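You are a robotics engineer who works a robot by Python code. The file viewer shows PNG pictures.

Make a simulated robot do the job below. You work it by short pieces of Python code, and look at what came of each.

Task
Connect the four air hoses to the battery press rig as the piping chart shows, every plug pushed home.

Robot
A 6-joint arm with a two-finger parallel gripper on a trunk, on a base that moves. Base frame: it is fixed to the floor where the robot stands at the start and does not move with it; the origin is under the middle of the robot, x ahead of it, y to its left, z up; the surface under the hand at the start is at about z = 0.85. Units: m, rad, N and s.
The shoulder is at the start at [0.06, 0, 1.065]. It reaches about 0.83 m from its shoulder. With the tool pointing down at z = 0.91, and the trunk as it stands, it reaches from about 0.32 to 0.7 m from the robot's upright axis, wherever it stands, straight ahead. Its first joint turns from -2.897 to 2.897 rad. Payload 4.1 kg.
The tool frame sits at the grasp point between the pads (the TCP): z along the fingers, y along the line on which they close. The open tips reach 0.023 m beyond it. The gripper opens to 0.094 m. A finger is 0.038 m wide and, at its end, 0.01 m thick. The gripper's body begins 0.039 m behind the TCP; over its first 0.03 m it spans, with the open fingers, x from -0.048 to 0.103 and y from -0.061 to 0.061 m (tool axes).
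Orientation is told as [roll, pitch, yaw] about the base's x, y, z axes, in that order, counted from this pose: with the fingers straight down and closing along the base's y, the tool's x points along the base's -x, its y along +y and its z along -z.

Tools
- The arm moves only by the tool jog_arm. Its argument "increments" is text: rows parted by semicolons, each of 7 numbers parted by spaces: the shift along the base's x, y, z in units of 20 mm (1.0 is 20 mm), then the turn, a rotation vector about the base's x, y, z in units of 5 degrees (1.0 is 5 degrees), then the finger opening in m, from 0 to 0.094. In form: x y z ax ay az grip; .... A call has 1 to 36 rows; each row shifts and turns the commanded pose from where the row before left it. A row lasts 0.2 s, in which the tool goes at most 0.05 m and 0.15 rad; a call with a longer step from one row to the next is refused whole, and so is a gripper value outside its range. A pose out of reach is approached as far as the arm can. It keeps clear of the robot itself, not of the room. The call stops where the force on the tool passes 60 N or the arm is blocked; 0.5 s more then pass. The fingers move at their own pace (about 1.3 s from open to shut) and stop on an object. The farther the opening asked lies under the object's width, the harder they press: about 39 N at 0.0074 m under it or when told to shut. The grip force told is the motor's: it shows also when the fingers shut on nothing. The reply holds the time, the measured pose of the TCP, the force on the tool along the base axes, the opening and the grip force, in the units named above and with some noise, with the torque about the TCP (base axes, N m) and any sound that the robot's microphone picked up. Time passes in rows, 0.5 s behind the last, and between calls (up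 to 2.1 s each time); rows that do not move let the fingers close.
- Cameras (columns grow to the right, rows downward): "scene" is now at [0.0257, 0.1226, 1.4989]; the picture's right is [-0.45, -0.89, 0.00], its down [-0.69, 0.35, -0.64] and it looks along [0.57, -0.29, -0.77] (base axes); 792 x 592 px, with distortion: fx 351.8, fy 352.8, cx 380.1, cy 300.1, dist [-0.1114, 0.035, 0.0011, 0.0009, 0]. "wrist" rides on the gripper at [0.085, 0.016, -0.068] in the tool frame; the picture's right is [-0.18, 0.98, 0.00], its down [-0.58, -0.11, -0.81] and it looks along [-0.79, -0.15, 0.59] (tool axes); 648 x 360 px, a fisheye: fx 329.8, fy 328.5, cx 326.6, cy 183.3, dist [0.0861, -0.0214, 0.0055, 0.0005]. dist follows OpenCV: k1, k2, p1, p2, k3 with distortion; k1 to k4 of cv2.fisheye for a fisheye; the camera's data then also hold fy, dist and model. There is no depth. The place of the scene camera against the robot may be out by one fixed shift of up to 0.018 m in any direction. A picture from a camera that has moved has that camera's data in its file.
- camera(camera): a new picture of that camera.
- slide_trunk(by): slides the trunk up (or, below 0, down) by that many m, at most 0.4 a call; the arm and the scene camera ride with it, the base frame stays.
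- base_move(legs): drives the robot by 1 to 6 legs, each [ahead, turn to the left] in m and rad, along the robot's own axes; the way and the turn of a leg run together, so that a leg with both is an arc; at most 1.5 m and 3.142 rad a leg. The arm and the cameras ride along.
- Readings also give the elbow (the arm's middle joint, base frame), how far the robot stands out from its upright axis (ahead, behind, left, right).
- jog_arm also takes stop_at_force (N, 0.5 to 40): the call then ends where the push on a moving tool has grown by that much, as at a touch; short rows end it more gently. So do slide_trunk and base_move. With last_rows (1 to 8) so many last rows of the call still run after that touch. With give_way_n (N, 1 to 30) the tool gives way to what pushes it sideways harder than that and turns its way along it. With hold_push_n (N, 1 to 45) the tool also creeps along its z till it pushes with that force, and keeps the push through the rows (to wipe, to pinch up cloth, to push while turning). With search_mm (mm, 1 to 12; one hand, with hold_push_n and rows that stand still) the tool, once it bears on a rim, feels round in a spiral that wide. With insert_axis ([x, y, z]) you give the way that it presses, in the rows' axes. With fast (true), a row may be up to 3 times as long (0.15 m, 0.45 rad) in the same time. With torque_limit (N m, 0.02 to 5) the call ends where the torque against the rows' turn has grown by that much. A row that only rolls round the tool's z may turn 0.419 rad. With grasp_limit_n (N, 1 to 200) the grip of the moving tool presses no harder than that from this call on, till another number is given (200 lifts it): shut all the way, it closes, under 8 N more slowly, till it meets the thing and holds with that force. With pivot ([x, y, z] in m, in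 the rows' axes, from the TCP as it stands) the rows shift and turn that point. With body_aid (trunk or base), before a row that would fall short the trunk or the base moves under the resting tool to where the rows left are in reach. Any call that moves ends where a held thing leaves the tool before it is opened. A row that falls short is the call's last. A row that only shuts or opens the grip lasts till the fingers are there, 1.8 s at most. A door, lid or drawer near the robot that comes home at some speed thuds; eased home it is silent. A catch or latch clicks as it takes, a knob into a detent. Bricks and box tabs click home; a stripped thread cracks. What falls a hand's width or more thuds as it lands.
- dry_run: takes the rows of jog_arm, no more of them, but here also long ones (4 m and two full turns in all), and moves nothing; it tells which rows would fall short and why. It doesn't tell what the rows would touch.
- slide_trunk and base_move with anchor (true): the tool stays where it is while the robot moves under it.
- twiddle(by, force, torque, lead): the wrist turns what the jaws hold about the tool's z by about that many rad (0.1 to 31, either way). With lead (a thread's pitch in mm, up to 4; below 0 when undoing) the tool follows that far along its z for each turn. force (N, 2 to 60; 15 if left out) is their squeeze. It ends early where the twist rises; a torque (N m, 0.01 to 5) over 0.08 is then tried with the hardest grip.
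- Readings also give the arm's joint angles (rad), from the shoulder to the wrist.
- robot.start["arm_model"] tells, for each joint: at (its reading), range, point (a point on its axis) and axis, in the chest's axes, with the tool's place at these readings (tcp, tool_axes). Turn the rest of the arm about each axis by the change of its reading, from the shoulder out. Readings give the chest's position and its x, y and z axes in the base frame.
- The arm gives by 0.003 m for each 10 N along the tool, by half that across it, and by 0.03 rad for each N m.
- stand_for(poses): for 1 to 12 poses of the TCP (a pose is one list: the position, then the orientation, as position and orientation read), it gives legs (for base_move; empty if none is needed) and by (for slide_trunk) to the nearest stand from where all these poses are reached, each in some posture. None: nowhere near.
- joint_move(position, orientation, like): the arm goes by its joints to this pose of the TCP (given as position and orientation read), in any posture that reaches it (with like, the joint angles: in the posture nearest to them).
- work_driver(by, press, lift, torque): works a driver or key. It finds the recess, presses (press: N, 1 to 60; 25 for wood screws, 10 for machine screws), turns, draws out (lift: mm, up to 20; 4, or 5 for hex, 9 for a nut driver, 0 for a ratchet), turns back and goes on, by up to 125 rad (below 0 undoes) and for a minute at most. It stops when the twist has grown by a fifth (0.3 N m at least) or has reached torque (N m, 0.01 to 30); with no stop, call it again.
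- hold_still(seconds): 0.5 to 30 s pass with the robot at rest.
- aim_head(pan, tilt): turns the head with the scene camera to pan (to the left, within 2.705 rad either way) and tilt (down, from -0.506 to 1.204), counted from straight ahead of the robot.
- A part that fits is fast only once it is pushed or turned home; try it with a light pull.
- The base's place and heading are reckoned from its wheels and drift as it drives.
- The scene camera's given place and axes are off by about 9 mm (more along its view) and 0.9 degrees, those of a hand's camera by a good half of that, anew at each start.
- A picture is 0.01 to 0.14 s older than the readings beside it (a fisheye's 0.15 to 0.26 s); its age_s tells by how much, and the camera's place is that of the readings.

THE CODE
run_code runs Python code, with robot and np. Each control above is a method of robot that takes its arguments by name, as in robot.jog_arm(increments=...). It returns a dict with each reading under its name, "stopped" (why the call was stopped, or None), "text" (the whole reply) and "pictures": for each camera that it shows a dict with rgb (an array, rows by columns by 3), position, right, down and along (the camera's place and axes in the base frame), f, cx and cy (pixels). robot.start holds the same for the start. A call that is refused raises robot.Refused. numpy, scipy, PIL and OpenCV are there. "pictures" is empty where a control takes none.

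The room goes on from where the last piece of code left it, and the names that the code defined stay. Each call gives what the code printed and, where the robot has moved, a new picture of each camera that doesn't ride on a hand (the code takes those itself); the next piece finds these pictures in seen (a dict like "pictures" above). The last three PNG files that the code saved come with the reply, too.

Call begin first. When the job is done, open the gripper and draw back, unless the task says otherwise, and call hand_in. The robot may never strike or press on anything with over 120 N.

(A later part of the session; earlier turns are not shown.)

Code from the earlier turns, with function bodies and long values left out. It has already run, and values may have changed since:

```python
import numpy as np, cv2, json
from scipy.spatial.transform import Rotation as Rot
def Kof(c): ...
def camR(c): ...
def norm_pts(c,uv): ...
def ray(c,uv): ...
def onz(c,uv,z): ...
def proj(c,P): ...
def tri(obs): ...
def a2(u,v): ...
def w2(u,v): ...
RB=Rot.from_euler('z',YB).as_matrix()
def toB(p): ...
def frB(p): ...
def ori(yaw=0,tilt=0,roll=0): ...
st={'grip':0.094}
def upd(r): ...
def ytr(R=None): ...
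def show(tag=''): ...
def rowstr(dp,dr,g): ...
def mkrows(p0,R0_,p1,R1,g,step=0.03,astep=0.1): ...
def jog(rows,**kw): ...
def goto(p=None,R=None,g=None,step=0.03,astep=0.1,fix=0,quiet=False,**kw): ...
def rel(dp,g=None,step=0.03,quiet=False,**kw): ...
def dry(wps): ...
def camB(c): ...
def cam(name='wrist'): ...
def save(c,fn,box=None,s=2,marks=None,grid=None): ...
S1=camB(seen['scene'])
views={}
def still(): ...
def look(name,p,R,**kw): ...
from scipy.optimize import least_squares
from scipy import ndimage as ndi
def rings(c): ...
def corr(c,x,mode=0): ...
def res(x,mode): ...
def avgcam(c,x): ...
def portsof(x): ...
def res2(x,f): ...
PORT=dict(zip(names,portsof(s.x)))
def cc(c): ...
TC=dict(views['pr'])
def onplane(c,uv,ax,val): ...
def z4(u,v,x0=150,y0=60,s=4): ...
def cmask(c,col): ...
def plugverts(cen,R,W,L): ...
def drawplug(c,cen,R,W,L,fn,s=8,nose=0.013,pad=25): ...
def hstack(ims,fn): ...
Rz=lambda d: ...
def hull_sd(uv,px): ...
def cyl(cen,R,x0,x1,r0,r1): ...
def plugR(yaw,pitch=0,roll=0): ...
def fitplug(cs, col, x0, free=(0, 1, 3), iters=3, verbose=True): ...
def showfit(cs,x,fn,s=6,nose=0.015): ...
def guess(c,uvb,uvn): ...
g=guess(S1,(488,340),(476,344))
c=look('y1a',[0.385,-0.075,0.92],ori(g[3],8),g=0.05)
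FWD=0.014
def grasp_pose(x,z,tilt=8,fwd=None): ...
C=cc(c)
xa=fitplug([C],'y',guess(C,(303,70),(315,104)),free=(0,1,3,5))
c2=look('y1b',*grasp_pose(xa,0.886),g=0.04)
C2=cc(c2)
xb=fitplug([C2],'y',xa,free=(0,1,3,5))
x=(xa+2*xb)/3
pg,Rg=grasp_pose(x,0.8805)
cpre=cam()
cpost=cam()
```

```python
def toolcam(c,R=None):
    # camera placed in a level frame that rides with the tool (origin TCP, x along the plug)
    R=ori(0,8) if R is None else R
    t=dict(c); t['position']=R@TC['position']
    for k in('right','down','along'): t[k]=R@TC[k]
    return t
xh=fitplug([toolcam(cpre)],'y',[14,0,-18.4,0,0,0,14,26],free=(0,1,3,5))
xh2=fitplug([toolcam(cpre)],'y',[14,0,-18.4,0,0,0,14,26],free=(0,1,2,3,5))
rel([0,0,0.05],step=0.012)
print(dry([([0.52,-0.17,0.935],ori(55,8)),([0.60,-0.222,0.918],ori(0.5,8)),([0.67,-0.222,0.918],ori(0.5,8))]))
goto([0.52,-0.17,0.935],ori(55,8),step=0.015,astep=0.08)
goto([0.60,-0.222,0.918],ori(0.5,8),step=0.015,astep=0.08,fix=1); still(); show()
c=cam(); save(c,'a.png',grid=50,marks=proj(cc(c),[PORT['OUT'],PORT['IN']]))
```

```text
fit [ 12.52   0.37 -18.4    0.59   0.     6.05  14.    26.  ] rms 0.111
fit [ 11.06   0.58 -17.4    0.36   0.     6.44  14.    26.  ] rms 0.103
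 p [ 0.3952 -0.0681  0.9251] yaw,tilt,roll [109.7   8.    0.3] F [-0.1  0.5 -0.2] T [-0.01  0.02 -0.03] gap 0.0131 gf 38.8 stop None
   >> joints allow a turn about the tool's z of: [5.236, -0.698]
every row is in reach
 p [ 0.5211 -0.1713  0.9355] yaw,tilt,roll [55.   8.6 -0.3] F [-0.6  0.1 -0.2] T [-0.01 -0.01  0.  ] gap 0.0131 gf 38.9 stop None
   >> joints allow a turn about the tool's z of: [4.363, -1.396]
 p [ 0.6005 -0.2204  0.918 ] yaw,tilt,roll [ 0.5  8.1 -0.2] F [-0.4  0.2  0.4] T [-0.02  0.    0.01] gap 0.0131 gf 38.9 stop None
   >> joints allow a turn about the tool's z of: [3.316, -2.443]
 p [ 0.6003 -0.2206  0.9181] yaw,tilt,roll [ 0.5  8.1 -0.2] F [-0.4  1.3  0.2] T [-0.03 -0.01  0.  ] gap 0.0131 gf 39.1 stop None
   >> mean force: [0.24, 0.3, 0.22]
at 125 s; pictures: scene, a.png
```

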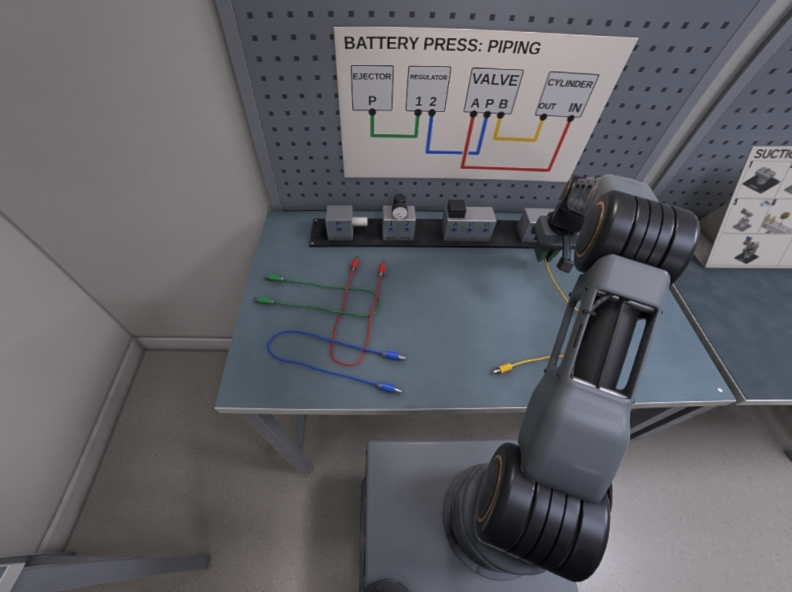

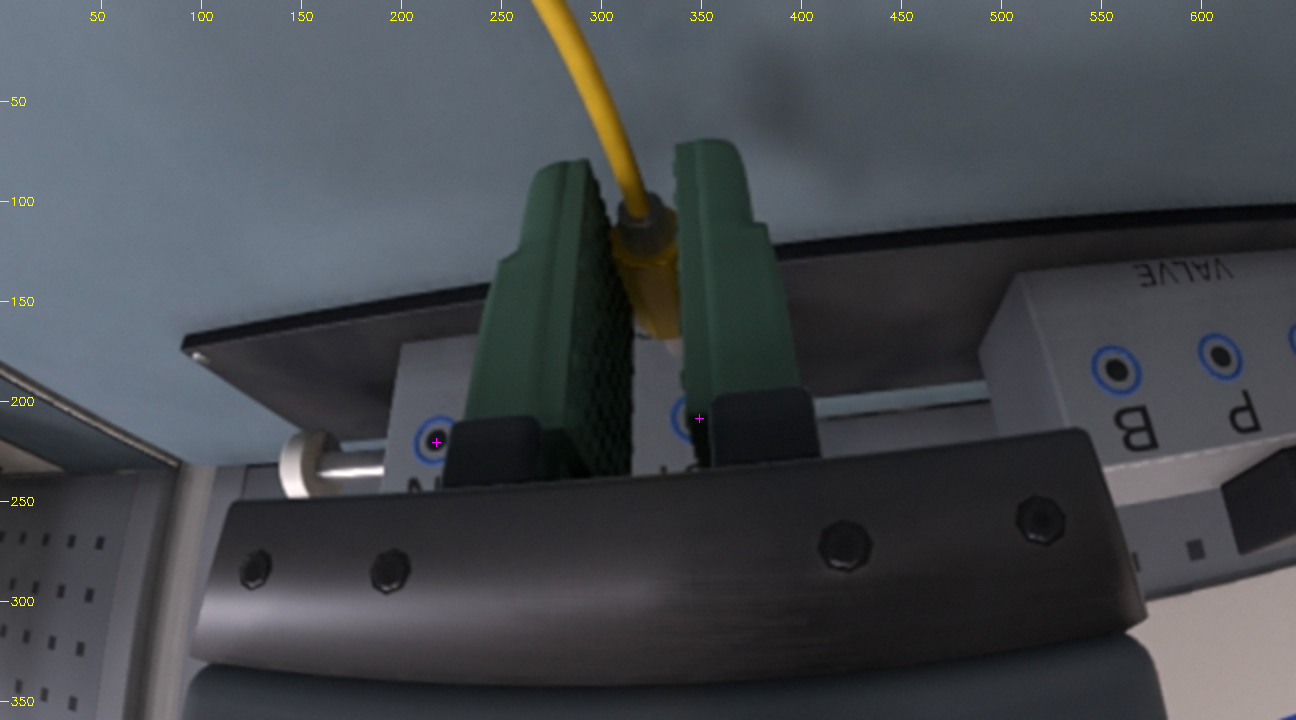

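```python
def ringpts(P,r=0.0087):
    a=np.radians(np.arange(0,360,20)); return P+np.c_[0*a,r*np.cos(a),r*np.sin(a)]
def portview(n,fn='a.png',hand=None,box=(270,90,420,240)):
    c=cam(); C=cc(c); m=[proj(C,ringpts(PORT[n])),proj(C,PORT[n])]
    if hand is not None:
        m.append(proj(toolcam(c),ringpts(np.array([hand[0]/1000+0.029,hand[1]/1000,hand[2]/1000]),0.003)))
    im=np.clip(255*(c['rgb']/255.)**0.65,0,255).astype(np.uint8)
    save(im,fn,box=box,s=7,marks=np.vstack(m),grid=10); return c
goto([0.639,-0.2222,0.9177],ori(0.5,8),step=0.008,fix=2); still(); show()
c=portview('OUT',hand=xh)
```

```text
p [ 0.6368 -0.2228  0.9166] yaw,tilt,roll [0.3 8.  0.3] F [ 0.5 -0.6  0.5] T [0.02 0.02 0.01] gap 0.0131 gf 39.4 stop None
   >> joints allow a turn about the tool's z of: [3.316, -2.443]
 p [ 0.6372 -0.2229  0.9167] yaw,tilt,roll [0.3 8.  0.2] F [-0.9 -0.  -0.1] T [0.01 0.03 0.  ] gap 0.0131 gf 39.1 stop None
   >> mean force: [-0.03, 0.39, -0.14]
at 128 s; pictures: scene, a.png
```

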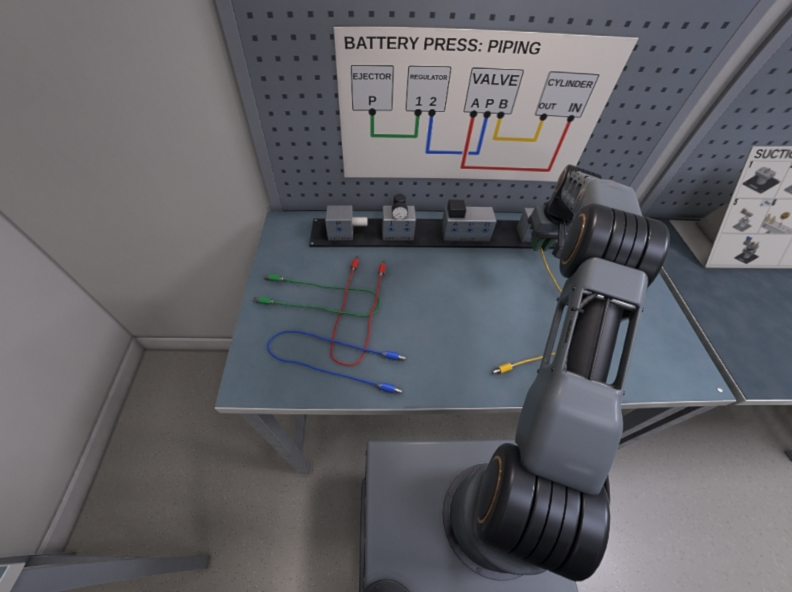

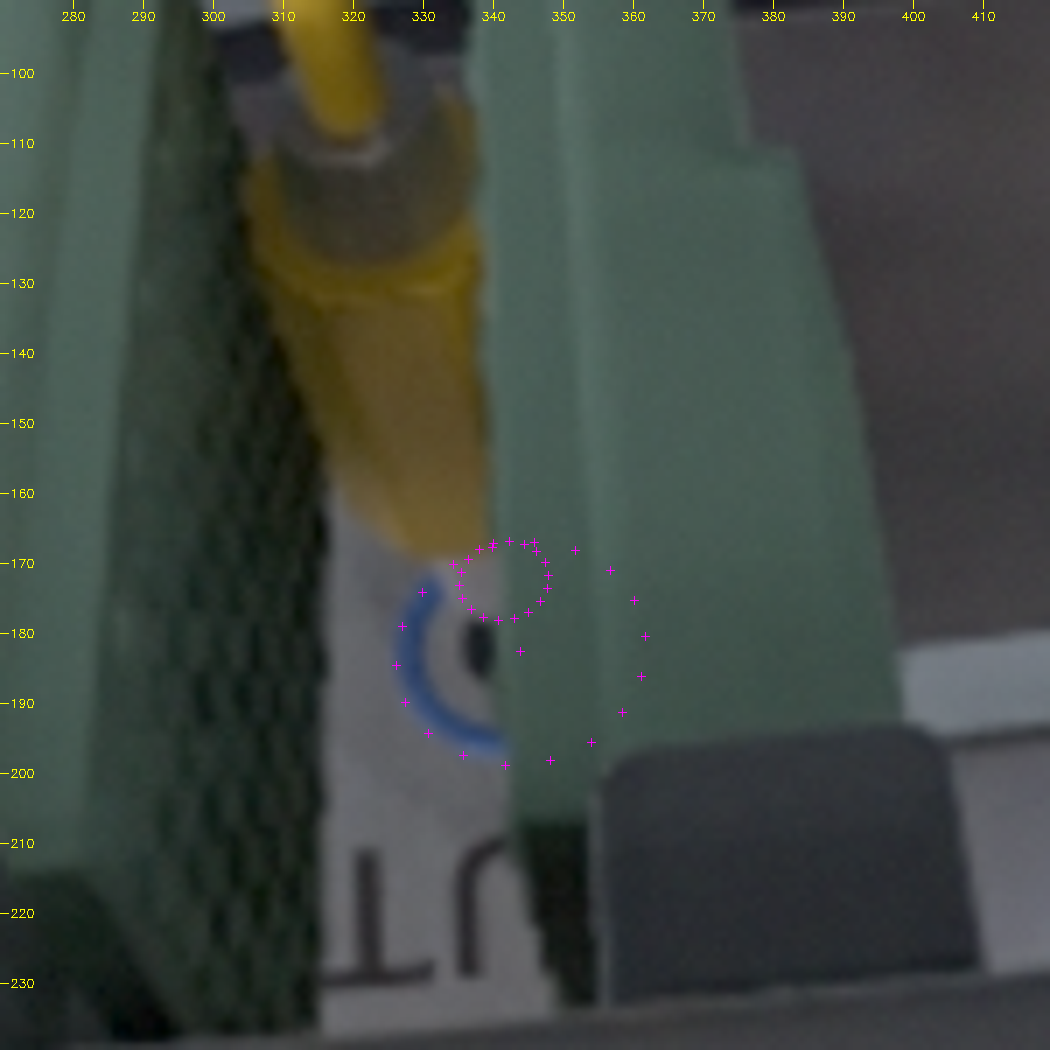

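```python
AX=np.array([np.cos(np.radians(0.5)),np.sin(np.radians(0.5)),0])
rel([0.003,0.0002,0.001],quiet=True)
r=rel(AX*0.022,step=0.001,stop_at_force=5); still(); show()
c=portview('OUT',hand=xh)
```

```text
p [ 0.6526 -0.2224  0.9176] yaw,tilt,roll [-0.1  7.7  0.1] F [-1.3 -2.2 -0.3] T [-0.03 -0.01 -0.12] gap 0.0131 gf 39.3 stop stopped in row 17: the force on the tool changed by as much as was asked; the commanded pose now lies on the row's line, as far along as the tool got
   >> joints allow a turn about the tool's z of: [3.316, -2.618]
   >> stopped in row 17: the force on the tool changed by as much as was asked; the commanded pose now lies on the row's line, as far along as the tool got
 p [ 0.6524 -0.2224  0.9172] yaw,tilt,roll [ 0.3  8.3 -0. ] F [-0.7 -3.   1. ] T [-0.05 -0.01 -0.12] gap 0.0131 gf 39.2 stop None
   >> mean force: [-1.04, -2.92, 0.18]
at 133 s; pictures: scene, a.png
```

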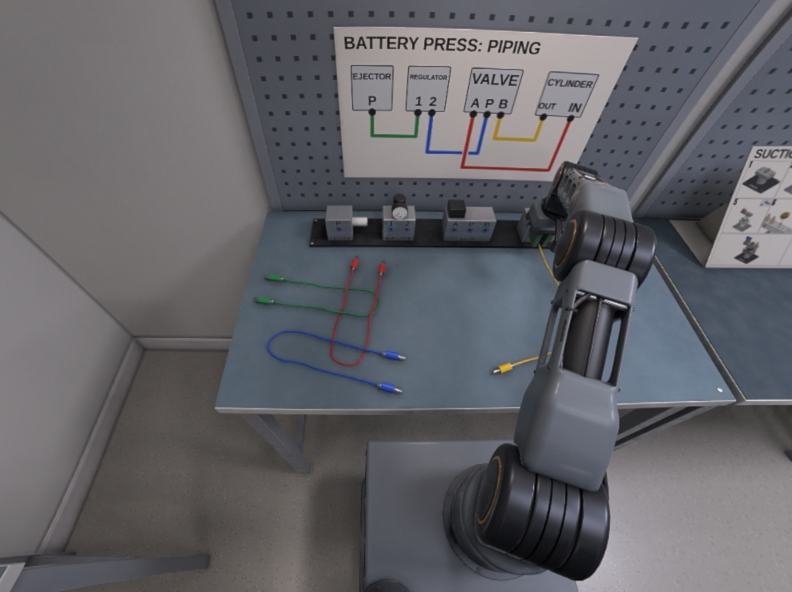

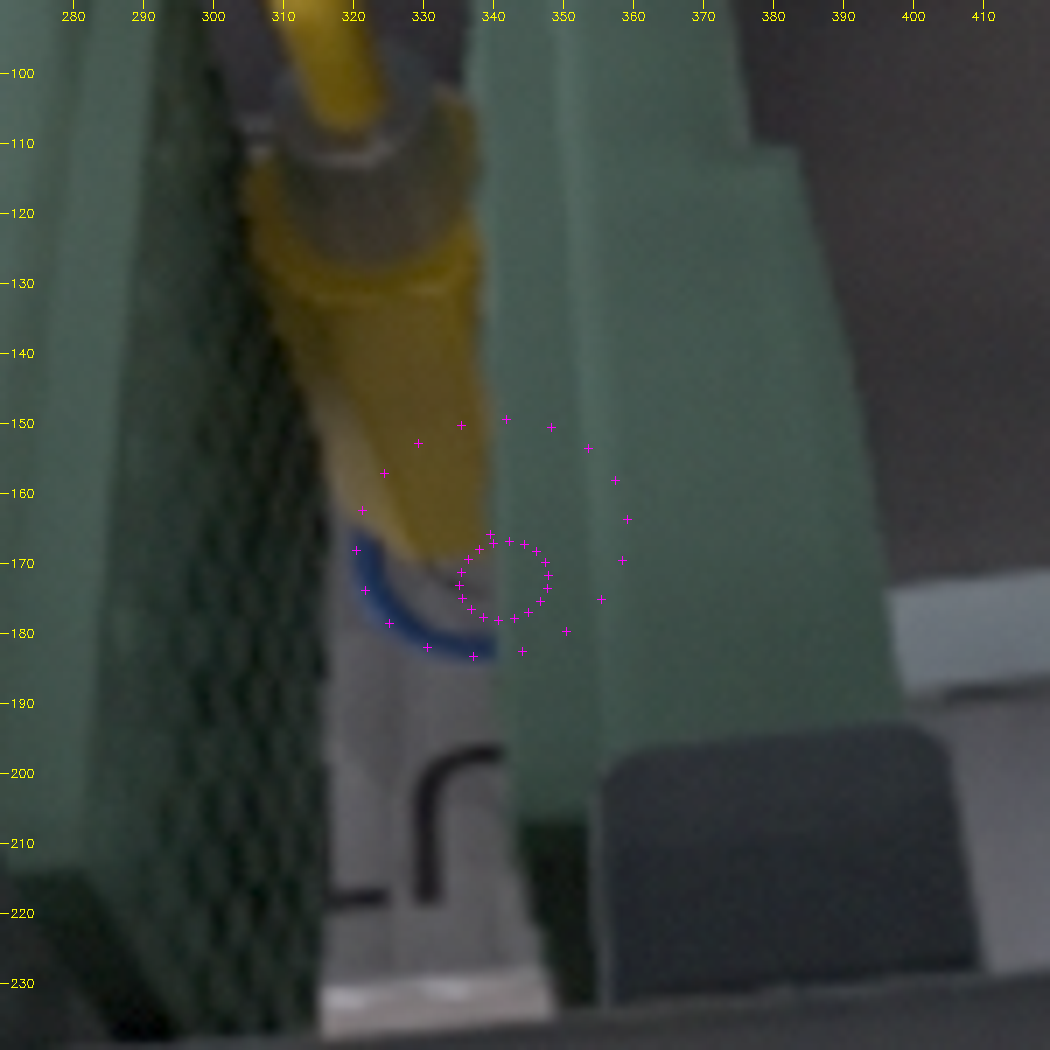

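```python
rel([0,-0.0007,0],quiet=True); still(); show()
r=rel(AX*0.014,step=0.0007,stop_at_force=20); still(); show()
c=portview('OUT',hand=xh)
```

```text
p [ 0.6524 -0.2224  0.9173] yaw,tilt,roll [0.2 8.2 0.1] F [ 0.1 -2.5 -2.1] T [-0.02  0.06 -0.08] gap 0.0131 gf 39.2 stop None
   >> mean force: [-0.88, -2.46, -1.25]
 p [ 0.6621 -0.2225  0.9177] yaw,tilt,roll [0.3 7.4 0.2] F [-11.9  -2.5  -0.9] T [-0.04  0.24 -0.05] gap 0.0131 gf 38.8 stop None
   >> joints allow a turn about the tool's z of: [3.316, -2.618]
   >> heard: snap
 p [ 0.6622 -0.2225  0.9177] yaw,tilt,roll [0.3 7.4 0.2] F [-12.3  -2.8  -0.3] T [-0.05  0.2  -0.08] gap 0.0131 gf 39.0 stop None
   >> mean force: [-12.01, 1.77, -0.4]
at 139 s; pictures: scene, a.png
```

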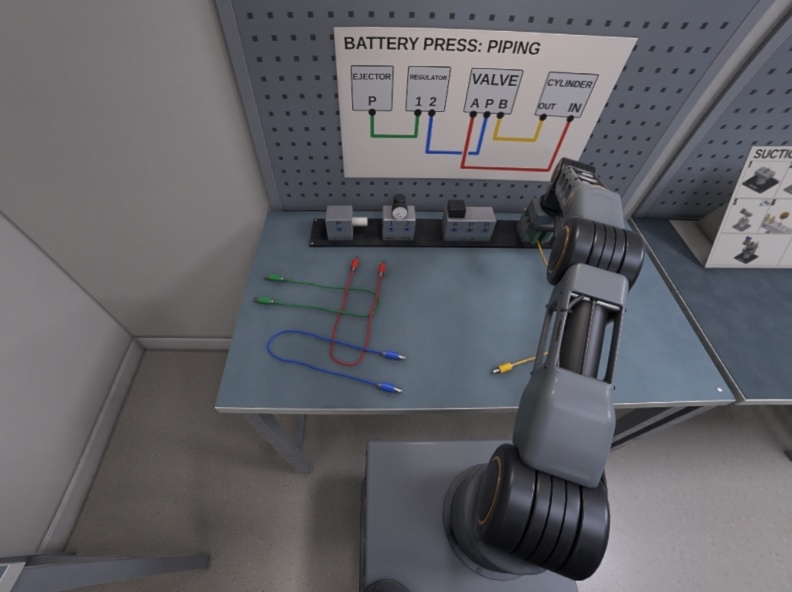

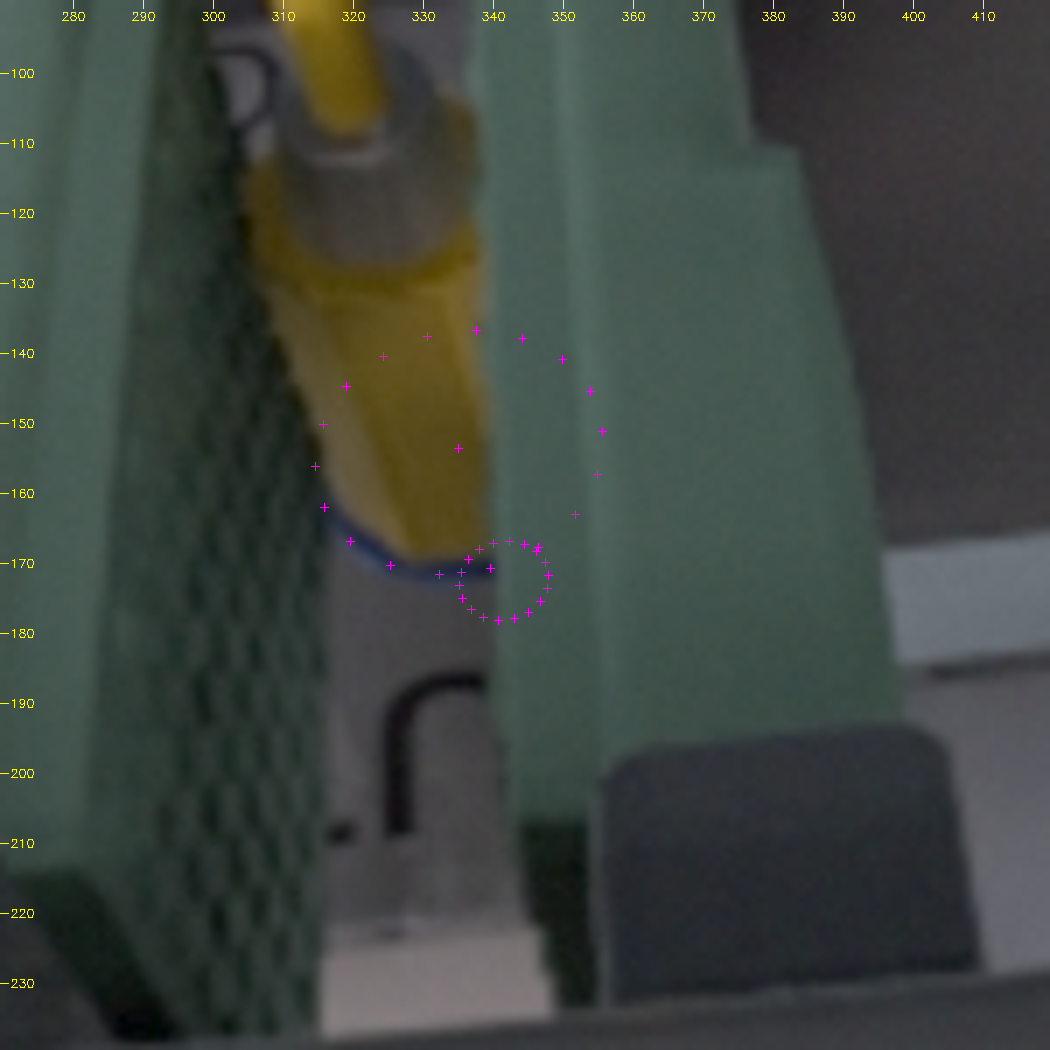

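```python
r=rel(AX*0.0015,step=0.0005,stop_at_force=8); still(); show('push')
r=rel(-AX*0.004,step=0.0007,quiet=True); still(); show('relax')
r=rel(-AX*0.002,step=0.0005,stop_at_force=5,quiet=True); still(); show('pull')
```

```text
p [ 0.6625 -0.2226  0.9178] yaw,tilt,roll [0.3 7.3 0.2] F [-16.8  -0.6  -1.3] T [-0.01  0.24 -0.04] gap 0.0131 gf 38.5 stop None
   >> joints allow a turn about the tool's z of: [3.316, -2.618]
push p [ 0.6625 -0.2226  0.9178] yaw,tilt,roll [0.3 7.3 0.2] F [-16.2  -1.   -0.7] T [-0.07  0.26 -0.01] gap 0.0131 gf 39.7 stop None
   >> mean force: [-16.41, 4.1, -0.33]
relax p [ 0.6623 -0.2226  0.9176] yaw,tilt,roll [0.3 7.8 0.1] F [-4.8 -2.4 -1.9] T [-0.03  0.11 -0.08] gap 0.0131 gf 39.1 stop None
   >> mean force: [-5.47, -0.91, -1.39]
pull p [ 0.6622 -0.2225  0.9174] yaw,tilt,roll [ 0.3  8.1 -0. ] F [ 1.3 -3.2 -1.4] T [-0.04  0.08 -0.08] gap 0.0131 gf 38.7 stop None
   >> mean force: [-1.18, -3.35, -1.79]
at 143 s; pictures: scene
```

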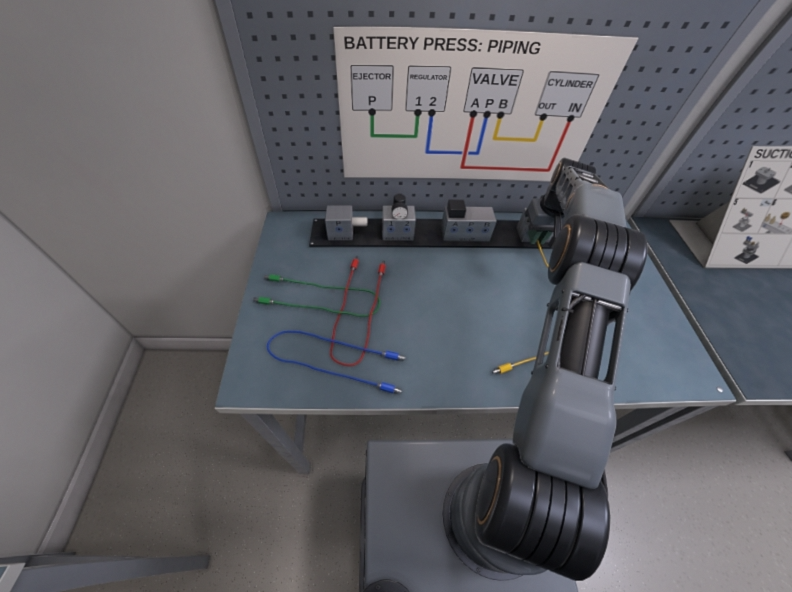

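```python
def mF():
    r=still(); f=r.get('mean force')
    if f is None:
        l=[l for l in r['text'].split('\n') if l.startswith('mean force')][0]; f=eval(l.split(':')[1])
    return RB.T@np.array(f)
def show(tag=''):
    r=st['r']; print(tag,'p',st['p'],'ytr',np.round(ytr(),1),'F',np.round(st['F'],1),'T',np.round(st['T'],2),'gap',r['finger_gap'],'gf',r['gripper_force'],'STOP '+r['stopped'][:70] if r['stopped'] else '')
    known=('clock','position','orientation','wrist_force','torque','finger_gap','gripper_force','joint angles','elbow','trunk travel','robot x','stands out','chest','head pan','mean force','joints allow','stopped in')
    for l in r['text'].split('\n'):
        if not l.startswith(known): print('   >>',l)
r=rel(-AX*0.0015,step=0.0005,quiet=True); print('pull',mF(),st['p'])
r=rel(AX*0.002,step=0.0005,quiet=True); print('back',mF(),st['p'])
rel([0,0,0],g=0.026); 
rel([-0.004,0,0.0],quiet=True); rel([-0.01,0,0.04],step=0.01)
goto([0.63,-0.19,0.95],ori(-20,8),g=0.07); still(); c=cam(); save(c,'a.png')
```

```text
pull [ 2.85   -3.2916 -2.36  ] [ 0.6622 -0.2225  0.9173]
back [-2.3377 -2.8891 -1.29  ] [ 0.6622 -0.2225  0.9175]
 p [ 0.6639 -0.2211  0.9183] ytr [ 0.4  8.  -0. ] F [ 0.1 -0.1  0.2] T [-0.    0.01 -0.02] gap 0.0255 gf 0.1 
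 p [ 0.6496 -0.2216  0.9579] ytr [0.3 8.  0. ] F [ 0.5  0.1 -1.4] T [0.   0.02 0.  ] gap 0.0255 gf 0.0 
 p [ 0.6288 -0.1901  0.9488] ytr [-20.1   8.1   0. ] F [-0.2 -0.1  0.2] T [-0.   -0.02 -0.01] gap 0.0697 gf 0.1
at 151 s; pictures: scene, a.png
```

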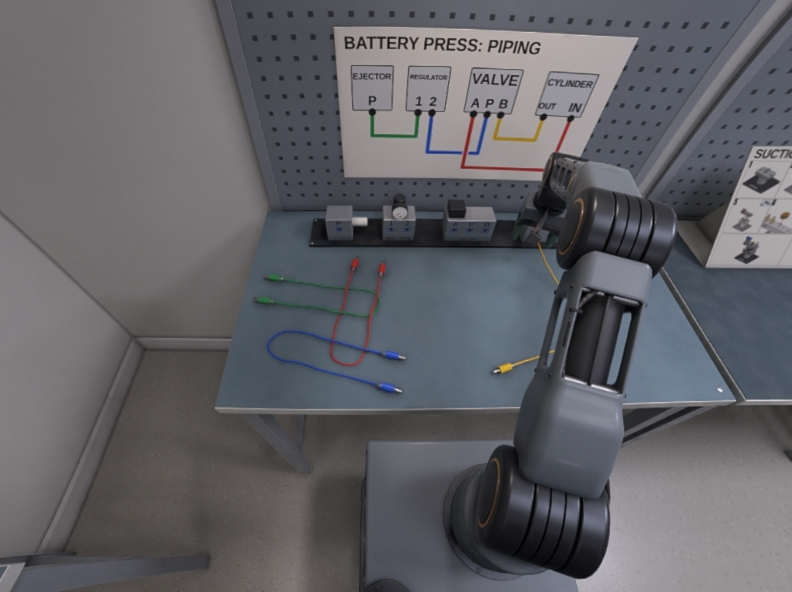

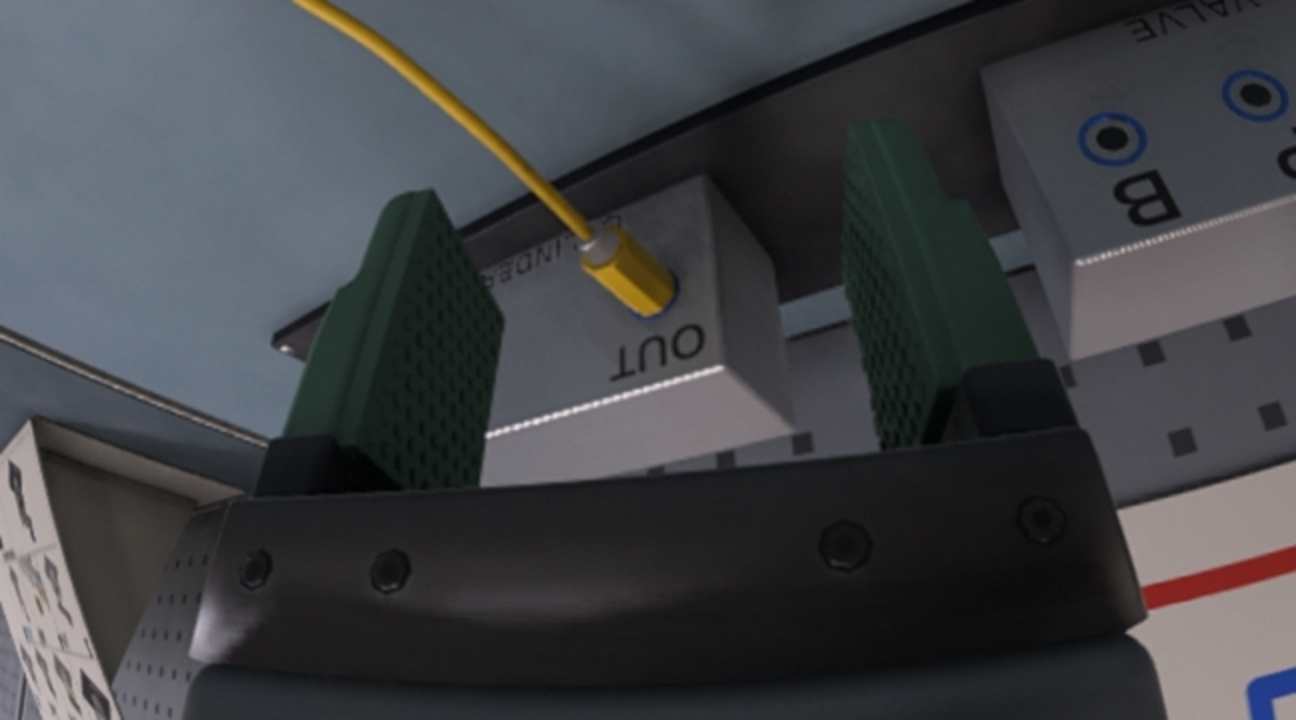

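```python
def findplug(C,col,g):
    # refine a rough guess by the thickest blob of that colour near it
    m=(cmask(C,col)>0.17).astype(np.uint8); dt=cv2.distanceTransform(m,cv2.DIST_L2,5)
    u=proj(C,np.array(g[:3])/1000)[0]; Y,X=np.mgrid[:360,:648]; near=np.hypot(X-u[0],Y-u[1])<45
    d=dt*near; k=d>0.6*d.max(); lab,n=ndi.label(k); k=lab==lab.ravel()[d.argmax()]
    q=onz(C,(X[k].mean(),Y[k].mean()),0.858); g=np.array(g,float); g[:2]=q[:2]*1000; return g
def hover(col,g,tilt=8,gap=0.05):
    p,R=grasp_pose(g,0.918,tilt,fwd=0.02)
    c=look('hv',p,R,g=gap); C=cc(c)
    xa=fitplug([C],col,findplug(C,col,g),free=(0,1,3,5),iters=4)
    save(c,'b.png',grid=50); showfit([C],xa,'a.png'); return xa
g=guess(S1,(505,367),(492,372)); g[0]+=8
print(dry([([0.5,-0.15,0.98],ori(40,8)),grasp_pose(g,0.96),grasp_pose(g,0.875)]))
goto([0.5,-0.15,0.98],ori(40,8),quiet=True); goto(*grasp_pose(g,0.96),quiet=True)
xa=hover('y',g)
```

```text
every row is in reach
hv p [ 0.3373 -0.1     0.9167] ytr [110.5   8.    0.1] F [ 0.2 -0.   0.1] T [-0.04 -0.    0.02] gap 0.0497 gf 0.1 
fit [326.53 -80.19 857.3  109.99   0.     4.36  14.    26.  ] rms 0.036
at 158 s; pictures: scene, b.png, a.png
```

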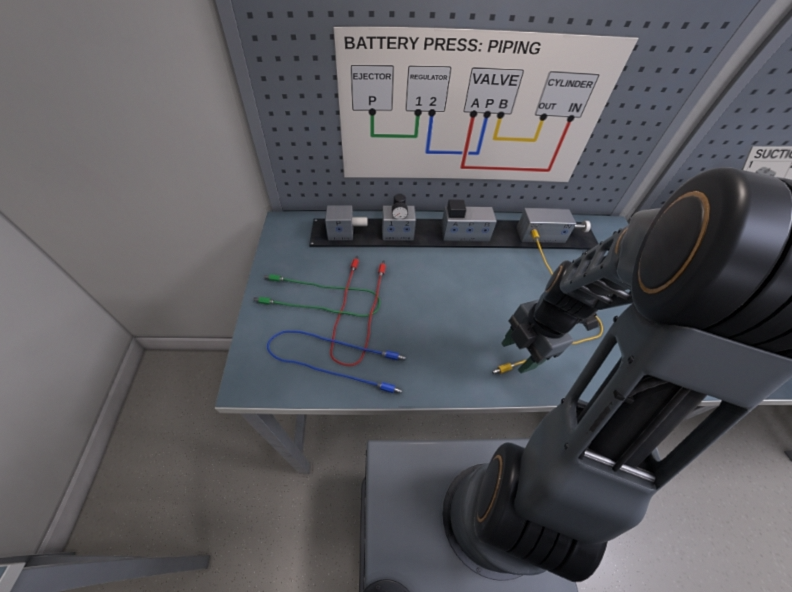

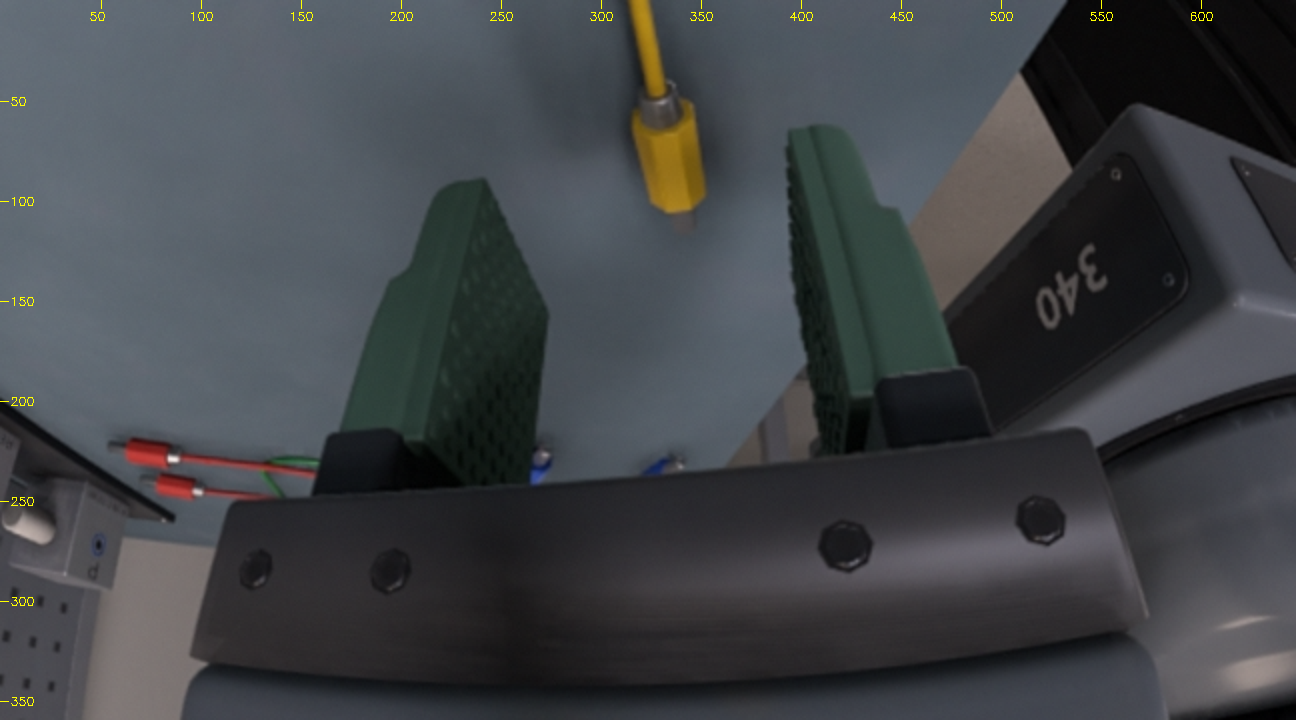

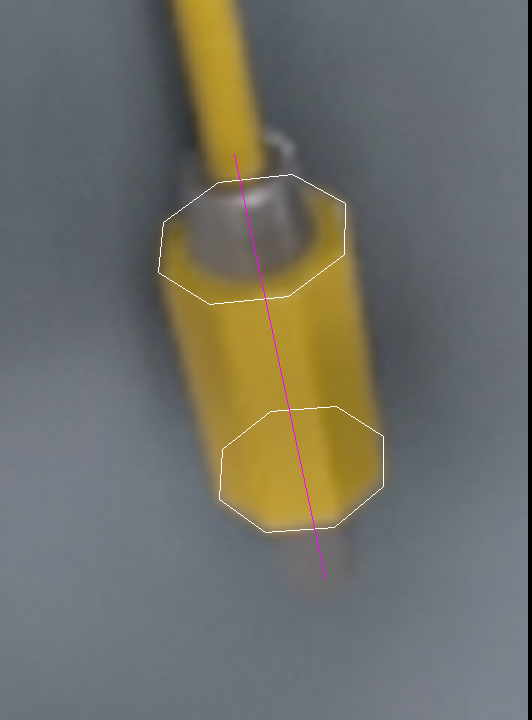

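```python
FWD=0.0145
def pick(col,xa,tilt=8,gap=0.028,fwd=None):
    global cpre,cpost
    c2=look('low',*grasp_pose(xa,0.888,tilt,fwd),g=max(gap,0.034),step=0.012); C2=cc(c2)
    xb=fitplug([C2],col,xa,free=(0,1,3,5))
    if np.abs(xb[[0,1,3]]-xa[[0,1,3]]).max()>5: print('fits disagree'); showfit([C2],xb,'a.png'); save(c2,'b.png'); return None
    x=(xa+2*xb)/3
    goto(*grasp_pose(x,0.881,tilt,fwd),g=gap,quiet=True)
    r=rel([0,0,-0.009],step=0.0007,stop_at_force=3,quiet=True)
    if not r['stopped'] or st['p'][2]>0.8785: print('unexpected touch height'); save(cam(),'b.png'); return None
    rel([0,0,0.0004],quiet=True); still(); cpre=cam()
    rel([0,0,0],g=0.0); still(); cpost=cam()
    xh=fitplug([toolcam(cpre,ori(0,tilt))],col,[14,0,-18.4,0,0,0,14,26],free=(0,1,3,5))
    hstack([cv2.resize(np.clip(255*(k['rgb'][40:220,230:450]/255.)**0.7,0,255).astype(np.uint8),None,fx=3,fy=3,interpolation=cv2.INTER_CUBIC) for k in(cpre,cpost)],'a.png')
    return xh
xh=pick('y',xa)
```

```text
low p [ 0.3324 -0.094   0.8864] ytr [110.    8.   -0.1] F [0.6 0.  0.9] T [-0.03 -0.02 -0.01] gap 0.0339 gf 0.1 
fit [326.51 -79.49 857.3  109.53   0.     8.04  14.    26.  ] rms 0.078
 p [ 0.3296 -0.0933  0.8753] ytr [110.    8.   -0.1] F [ 0.   1.1 -0.4] T [-0.   -0.04  0.02] gap 0.0277 gf 0.1 STOP stopped in row 10: the force on the tool changed by as much as was ask
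 p [ 0.3296 -0.0932  0.8753] ytr [110.    8.   -0.1] F [ 0.1 -0.5  0.7] T [ 0.05 -0.07  0.03] gap 0.0128 gf 39.2 
fit [ 14.21  -1.78 -18.4    0.34   0.     5.76  14.    26.  ] rms 0.107
at 166 s; pictures: scene, a.png
```

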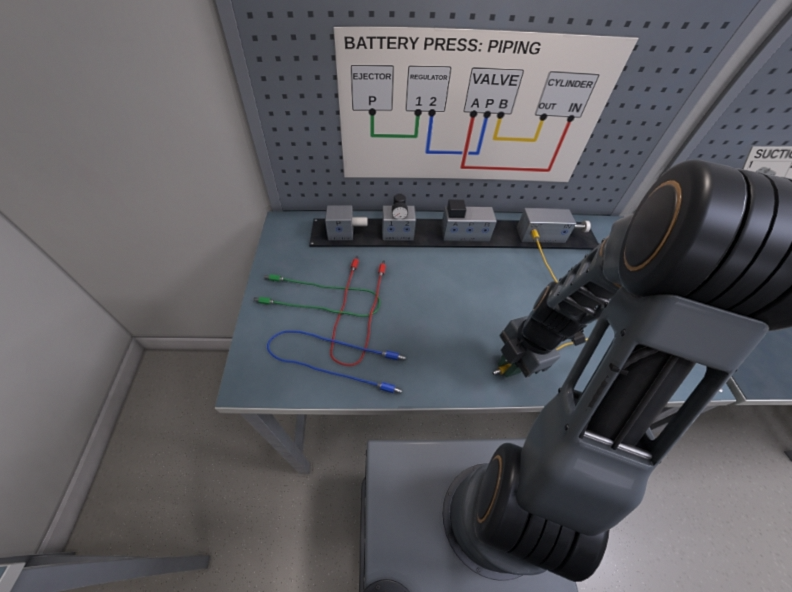

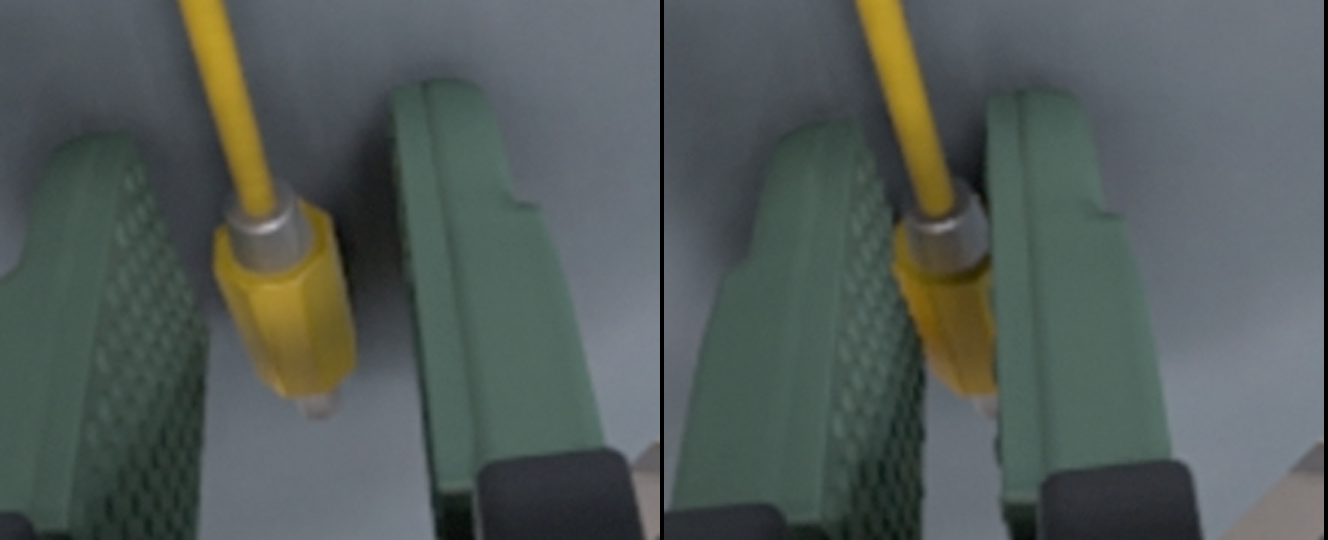

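```python
YR=0.5
def Rins(tilt=8,roll=0): return Rz(YR)@Rot.from_euler('x',roll,degrees=True).as_matrix()@ori(0,tilt)
def seat(n,xh,roll=0,back=0):
    # TCP at which the plug is home, less 'back'
    Rl=Rz(YR)@Rot.from_euler('x',roll,degrees=True).as_matrix()
    return PORT[n]-Rl@np.array([xh[0]/1000+0.0126,0.0005,-0.0183])-AX*back
def portview(n,xh,tilt=8,fn='a.png',box=(270,90,420,240)):
    c=cam(); C=cc(c); m=[proj(C,ringpts(PORT[n])),proj(C,PORT[n])]
    T=toolcam(c,ori(0,tilt))
    d=(PORT[n]-st['p'])@AX
    im=np.clip(255*(c['rgb']/255.)**0.65,0,255).astype(np.uint8)
    exp=proj(T,ringpts(np.array([d,0.0005,-0.0183])))
    save(im,fn,box=box,s=7,marks=exp,grid=10)
    print('model ring vs expected ring centre px',m[1][0],proj(T,np.array([d,0.0005,-0.0183]))[0]); return c
rel([0,0,0.05],step=0.012,quiet=True)
goto([0.46,-0.07,0.93],ori(55,8),step=0.015,astep=0.08)
goto(seat('B',xh,back=0.06),Rins(),step=0.015,astep=0.08)
goto(seat('B',xh,back=0.021),Rins(),step=0.008); still(); show(); print(seat('B',xh))
c=portview('B',xh)
```

```text
p [ 0.46   -0.071   0.9292] ytr [55.3  8.1  0. ] F [-0.5 -0.4 -0.2] T [ 0.03 -0.01  0.01] gap 0.0128 gf 38.6 
 p [ 0.6001 -0.0943  0.9161] ytr [ 0.2  8.3 -0.2] F [-0.8  0.5  0.2] T [-0.04 -0.   -0.02] gap 0.0128 gf 39.0 
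 p [ 0.6369 -0.0959  0.919 ] ytr [ 0.2  7.8 -0.2] F [-0.5 -0.1  1. ] T [-0.02  0.    0.01] gap 0.0128 gf 38.9 
 p [ 0.637  -0.0958  0.919 ] ytr [ 0.2  7.8 -0.2] F [ 0.2 -0.7  0.8] T [0.   0.05 0.01] gap 0.0128 gf 39.0 
[ 0.6593 -0.0947  0.9176]
model ring vs expected ring centre px [345.3966 177.5988] [344.0079 180.2555]
at 175 s; pictures: scene, a.png
```

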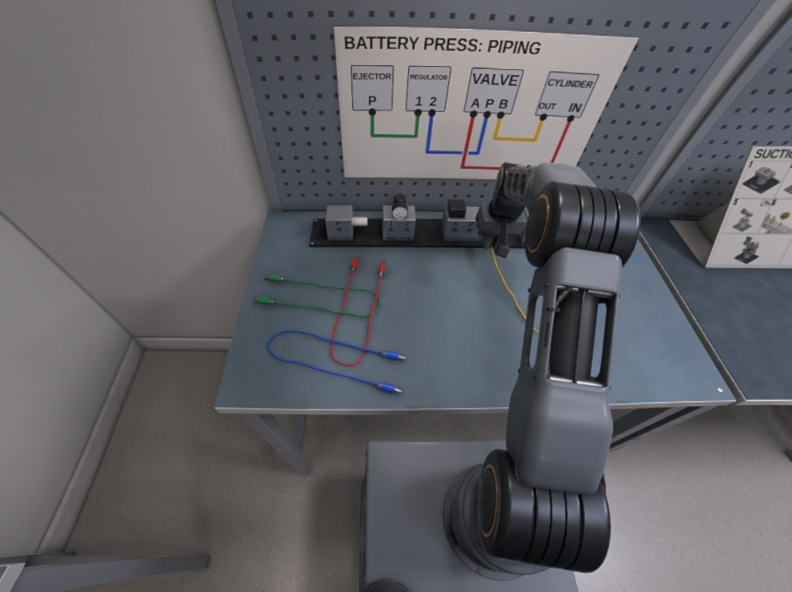

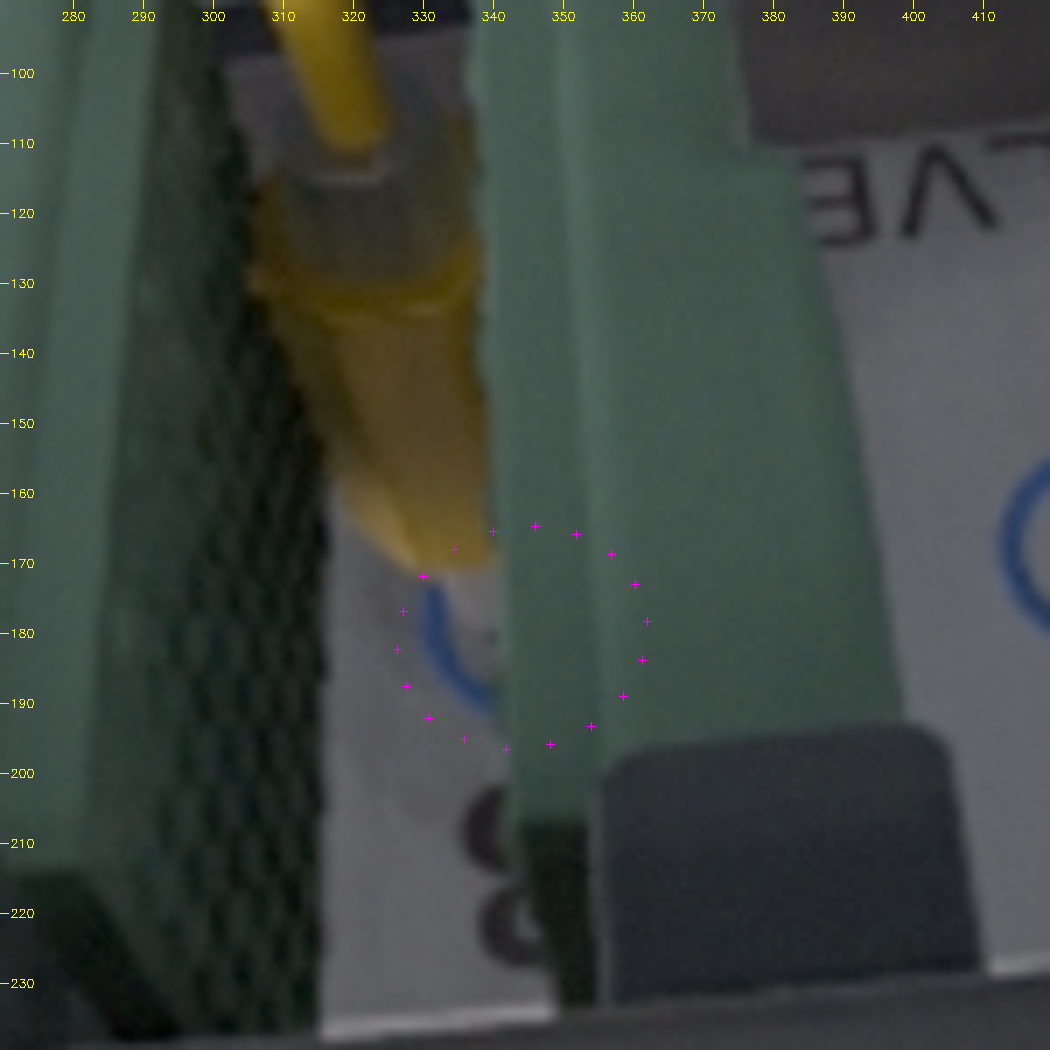

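```python
def blueness(c):
    im=cv2.GaussianBlur(c['rgb'].astype(np.float32),(0,0),0.5); return (im[...,2]-im[...,0])/(im.sum(2)/3+10)
def backproj(C,px,d):
    n=norm_pts(C,px); D=np.c_[n,np.ones(len(n))]@camR(C).T; o=C['position']
    return o+D*((d-o[0])/D[:,0])[:,None]
for k,n in (('v1','P'),('c1','OUT'),('r1','1')):
    C=cc(views[k]); b=blueness(C); ys,xs=np.nonzero(b>0.4); Q=backproj(C,np.c_[xs,ys],PORT[n][0]); r_=np.linalg.norm(Q-PORT[n],axis=1); m=r_<0.012
    q=Q[m][:,1:]; print(np.average(np.linalg.norm(q-q.mean(0),axis=1),weights=b[ys,xs][m]))
RR=0.0075
def ringoff(c,n,tilt=8,vmin=0):
    T=toolcam(c,ori(0,tilt)); d=(PORT[n]-st['p'])@AX; b=blueness(c)
    m=b>0.33; m[:vmin]=False; ys,xs=np.nonzero(m); Q=backproj(T,np.c_[xs,ys],d)[:,1:]; w=b[ys,xs]-0.25
    e=np.array([0.0005,-0.0183]); k=np.linalg.norm(Q-e,axis=1)<0.0125; Q=Q[k];w=w[k]
    s=least_squares(lambda z:np.r_[np.sqrt(w)*(np.linalg.norm(Q-e-z/1000,axis=1)-RR)*1000,0.05*z],[0,0],loss='soft_l1')
    print('ring offset mm (y,z in the hand frame)',s.x.round(2),'n',k.sum(),'d',round(d,4)); return s.x/1000
ringoff(c,'B')
```

```text
0.007510851928811655
0.0075763223760192365
0.00755251143041847
ring offset mm (y,z in the hand frame) [ 1.34 -1.63] n 96 d 0.0492
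at 175 s; pictures: none, as the robot has not moved
```

```python
rel(AX*0.002+[0,0.0013,-0.0016],quiet=True); still(); show()
c=portview('B',xh); o=ringoff(c,'B')
if np.abs(o).max()<0.0012:
    rel(AX*0.002+[0,o[0]*0.7,o[1]*0.7],quiet=True)
    r=rel(AX*0.012,step=0.001,stop_at_force=5); print(mF()); show(); print(seat('B',xh))
    c=portview('B',xh)
```

```text
p [ 0.6395 -0.0939  0.9175] ytr [ 0.2  7.8 -0.2] F [ 1.7 -0.1  1.3] T [-0.03 -0.03 -0.04] gap 0.0128 gf 39.3 
model ring vs expected ring centre px [343.0934 177.6957] [343.2735 177.7203]
ring offset mm (y,z in the hand frame) [-0.07 -0.43] n 127 d 0.0466
 p [ 0.6498 -0.0942  0.9159] ytr [ 0.1  7.8 -0.2] F [ 1.1 -0.3 -0.3] T [ 0.   -0.03 -0.01] gap 0.0128 gf 38.5 STOP stopped in row 12: the force on the tool changed by as much as was ask
[ 1.335  -0.2599  0.17  ]
 p [ 0.6498 -0.0942  0.9159] ytr [ 0.1  7.8 -0.2] F [ 1.6 -0.3 -0.3] T [-0.   -0.04  0.05] gap 0.0128 gf 38.4 
[ 0.6593 -0.0947  0.9176]
model ring vs expected ring centre px [340.135  169.2309] [340.1695 167.0278]
at 180 s; pictures: scene, a.png
```

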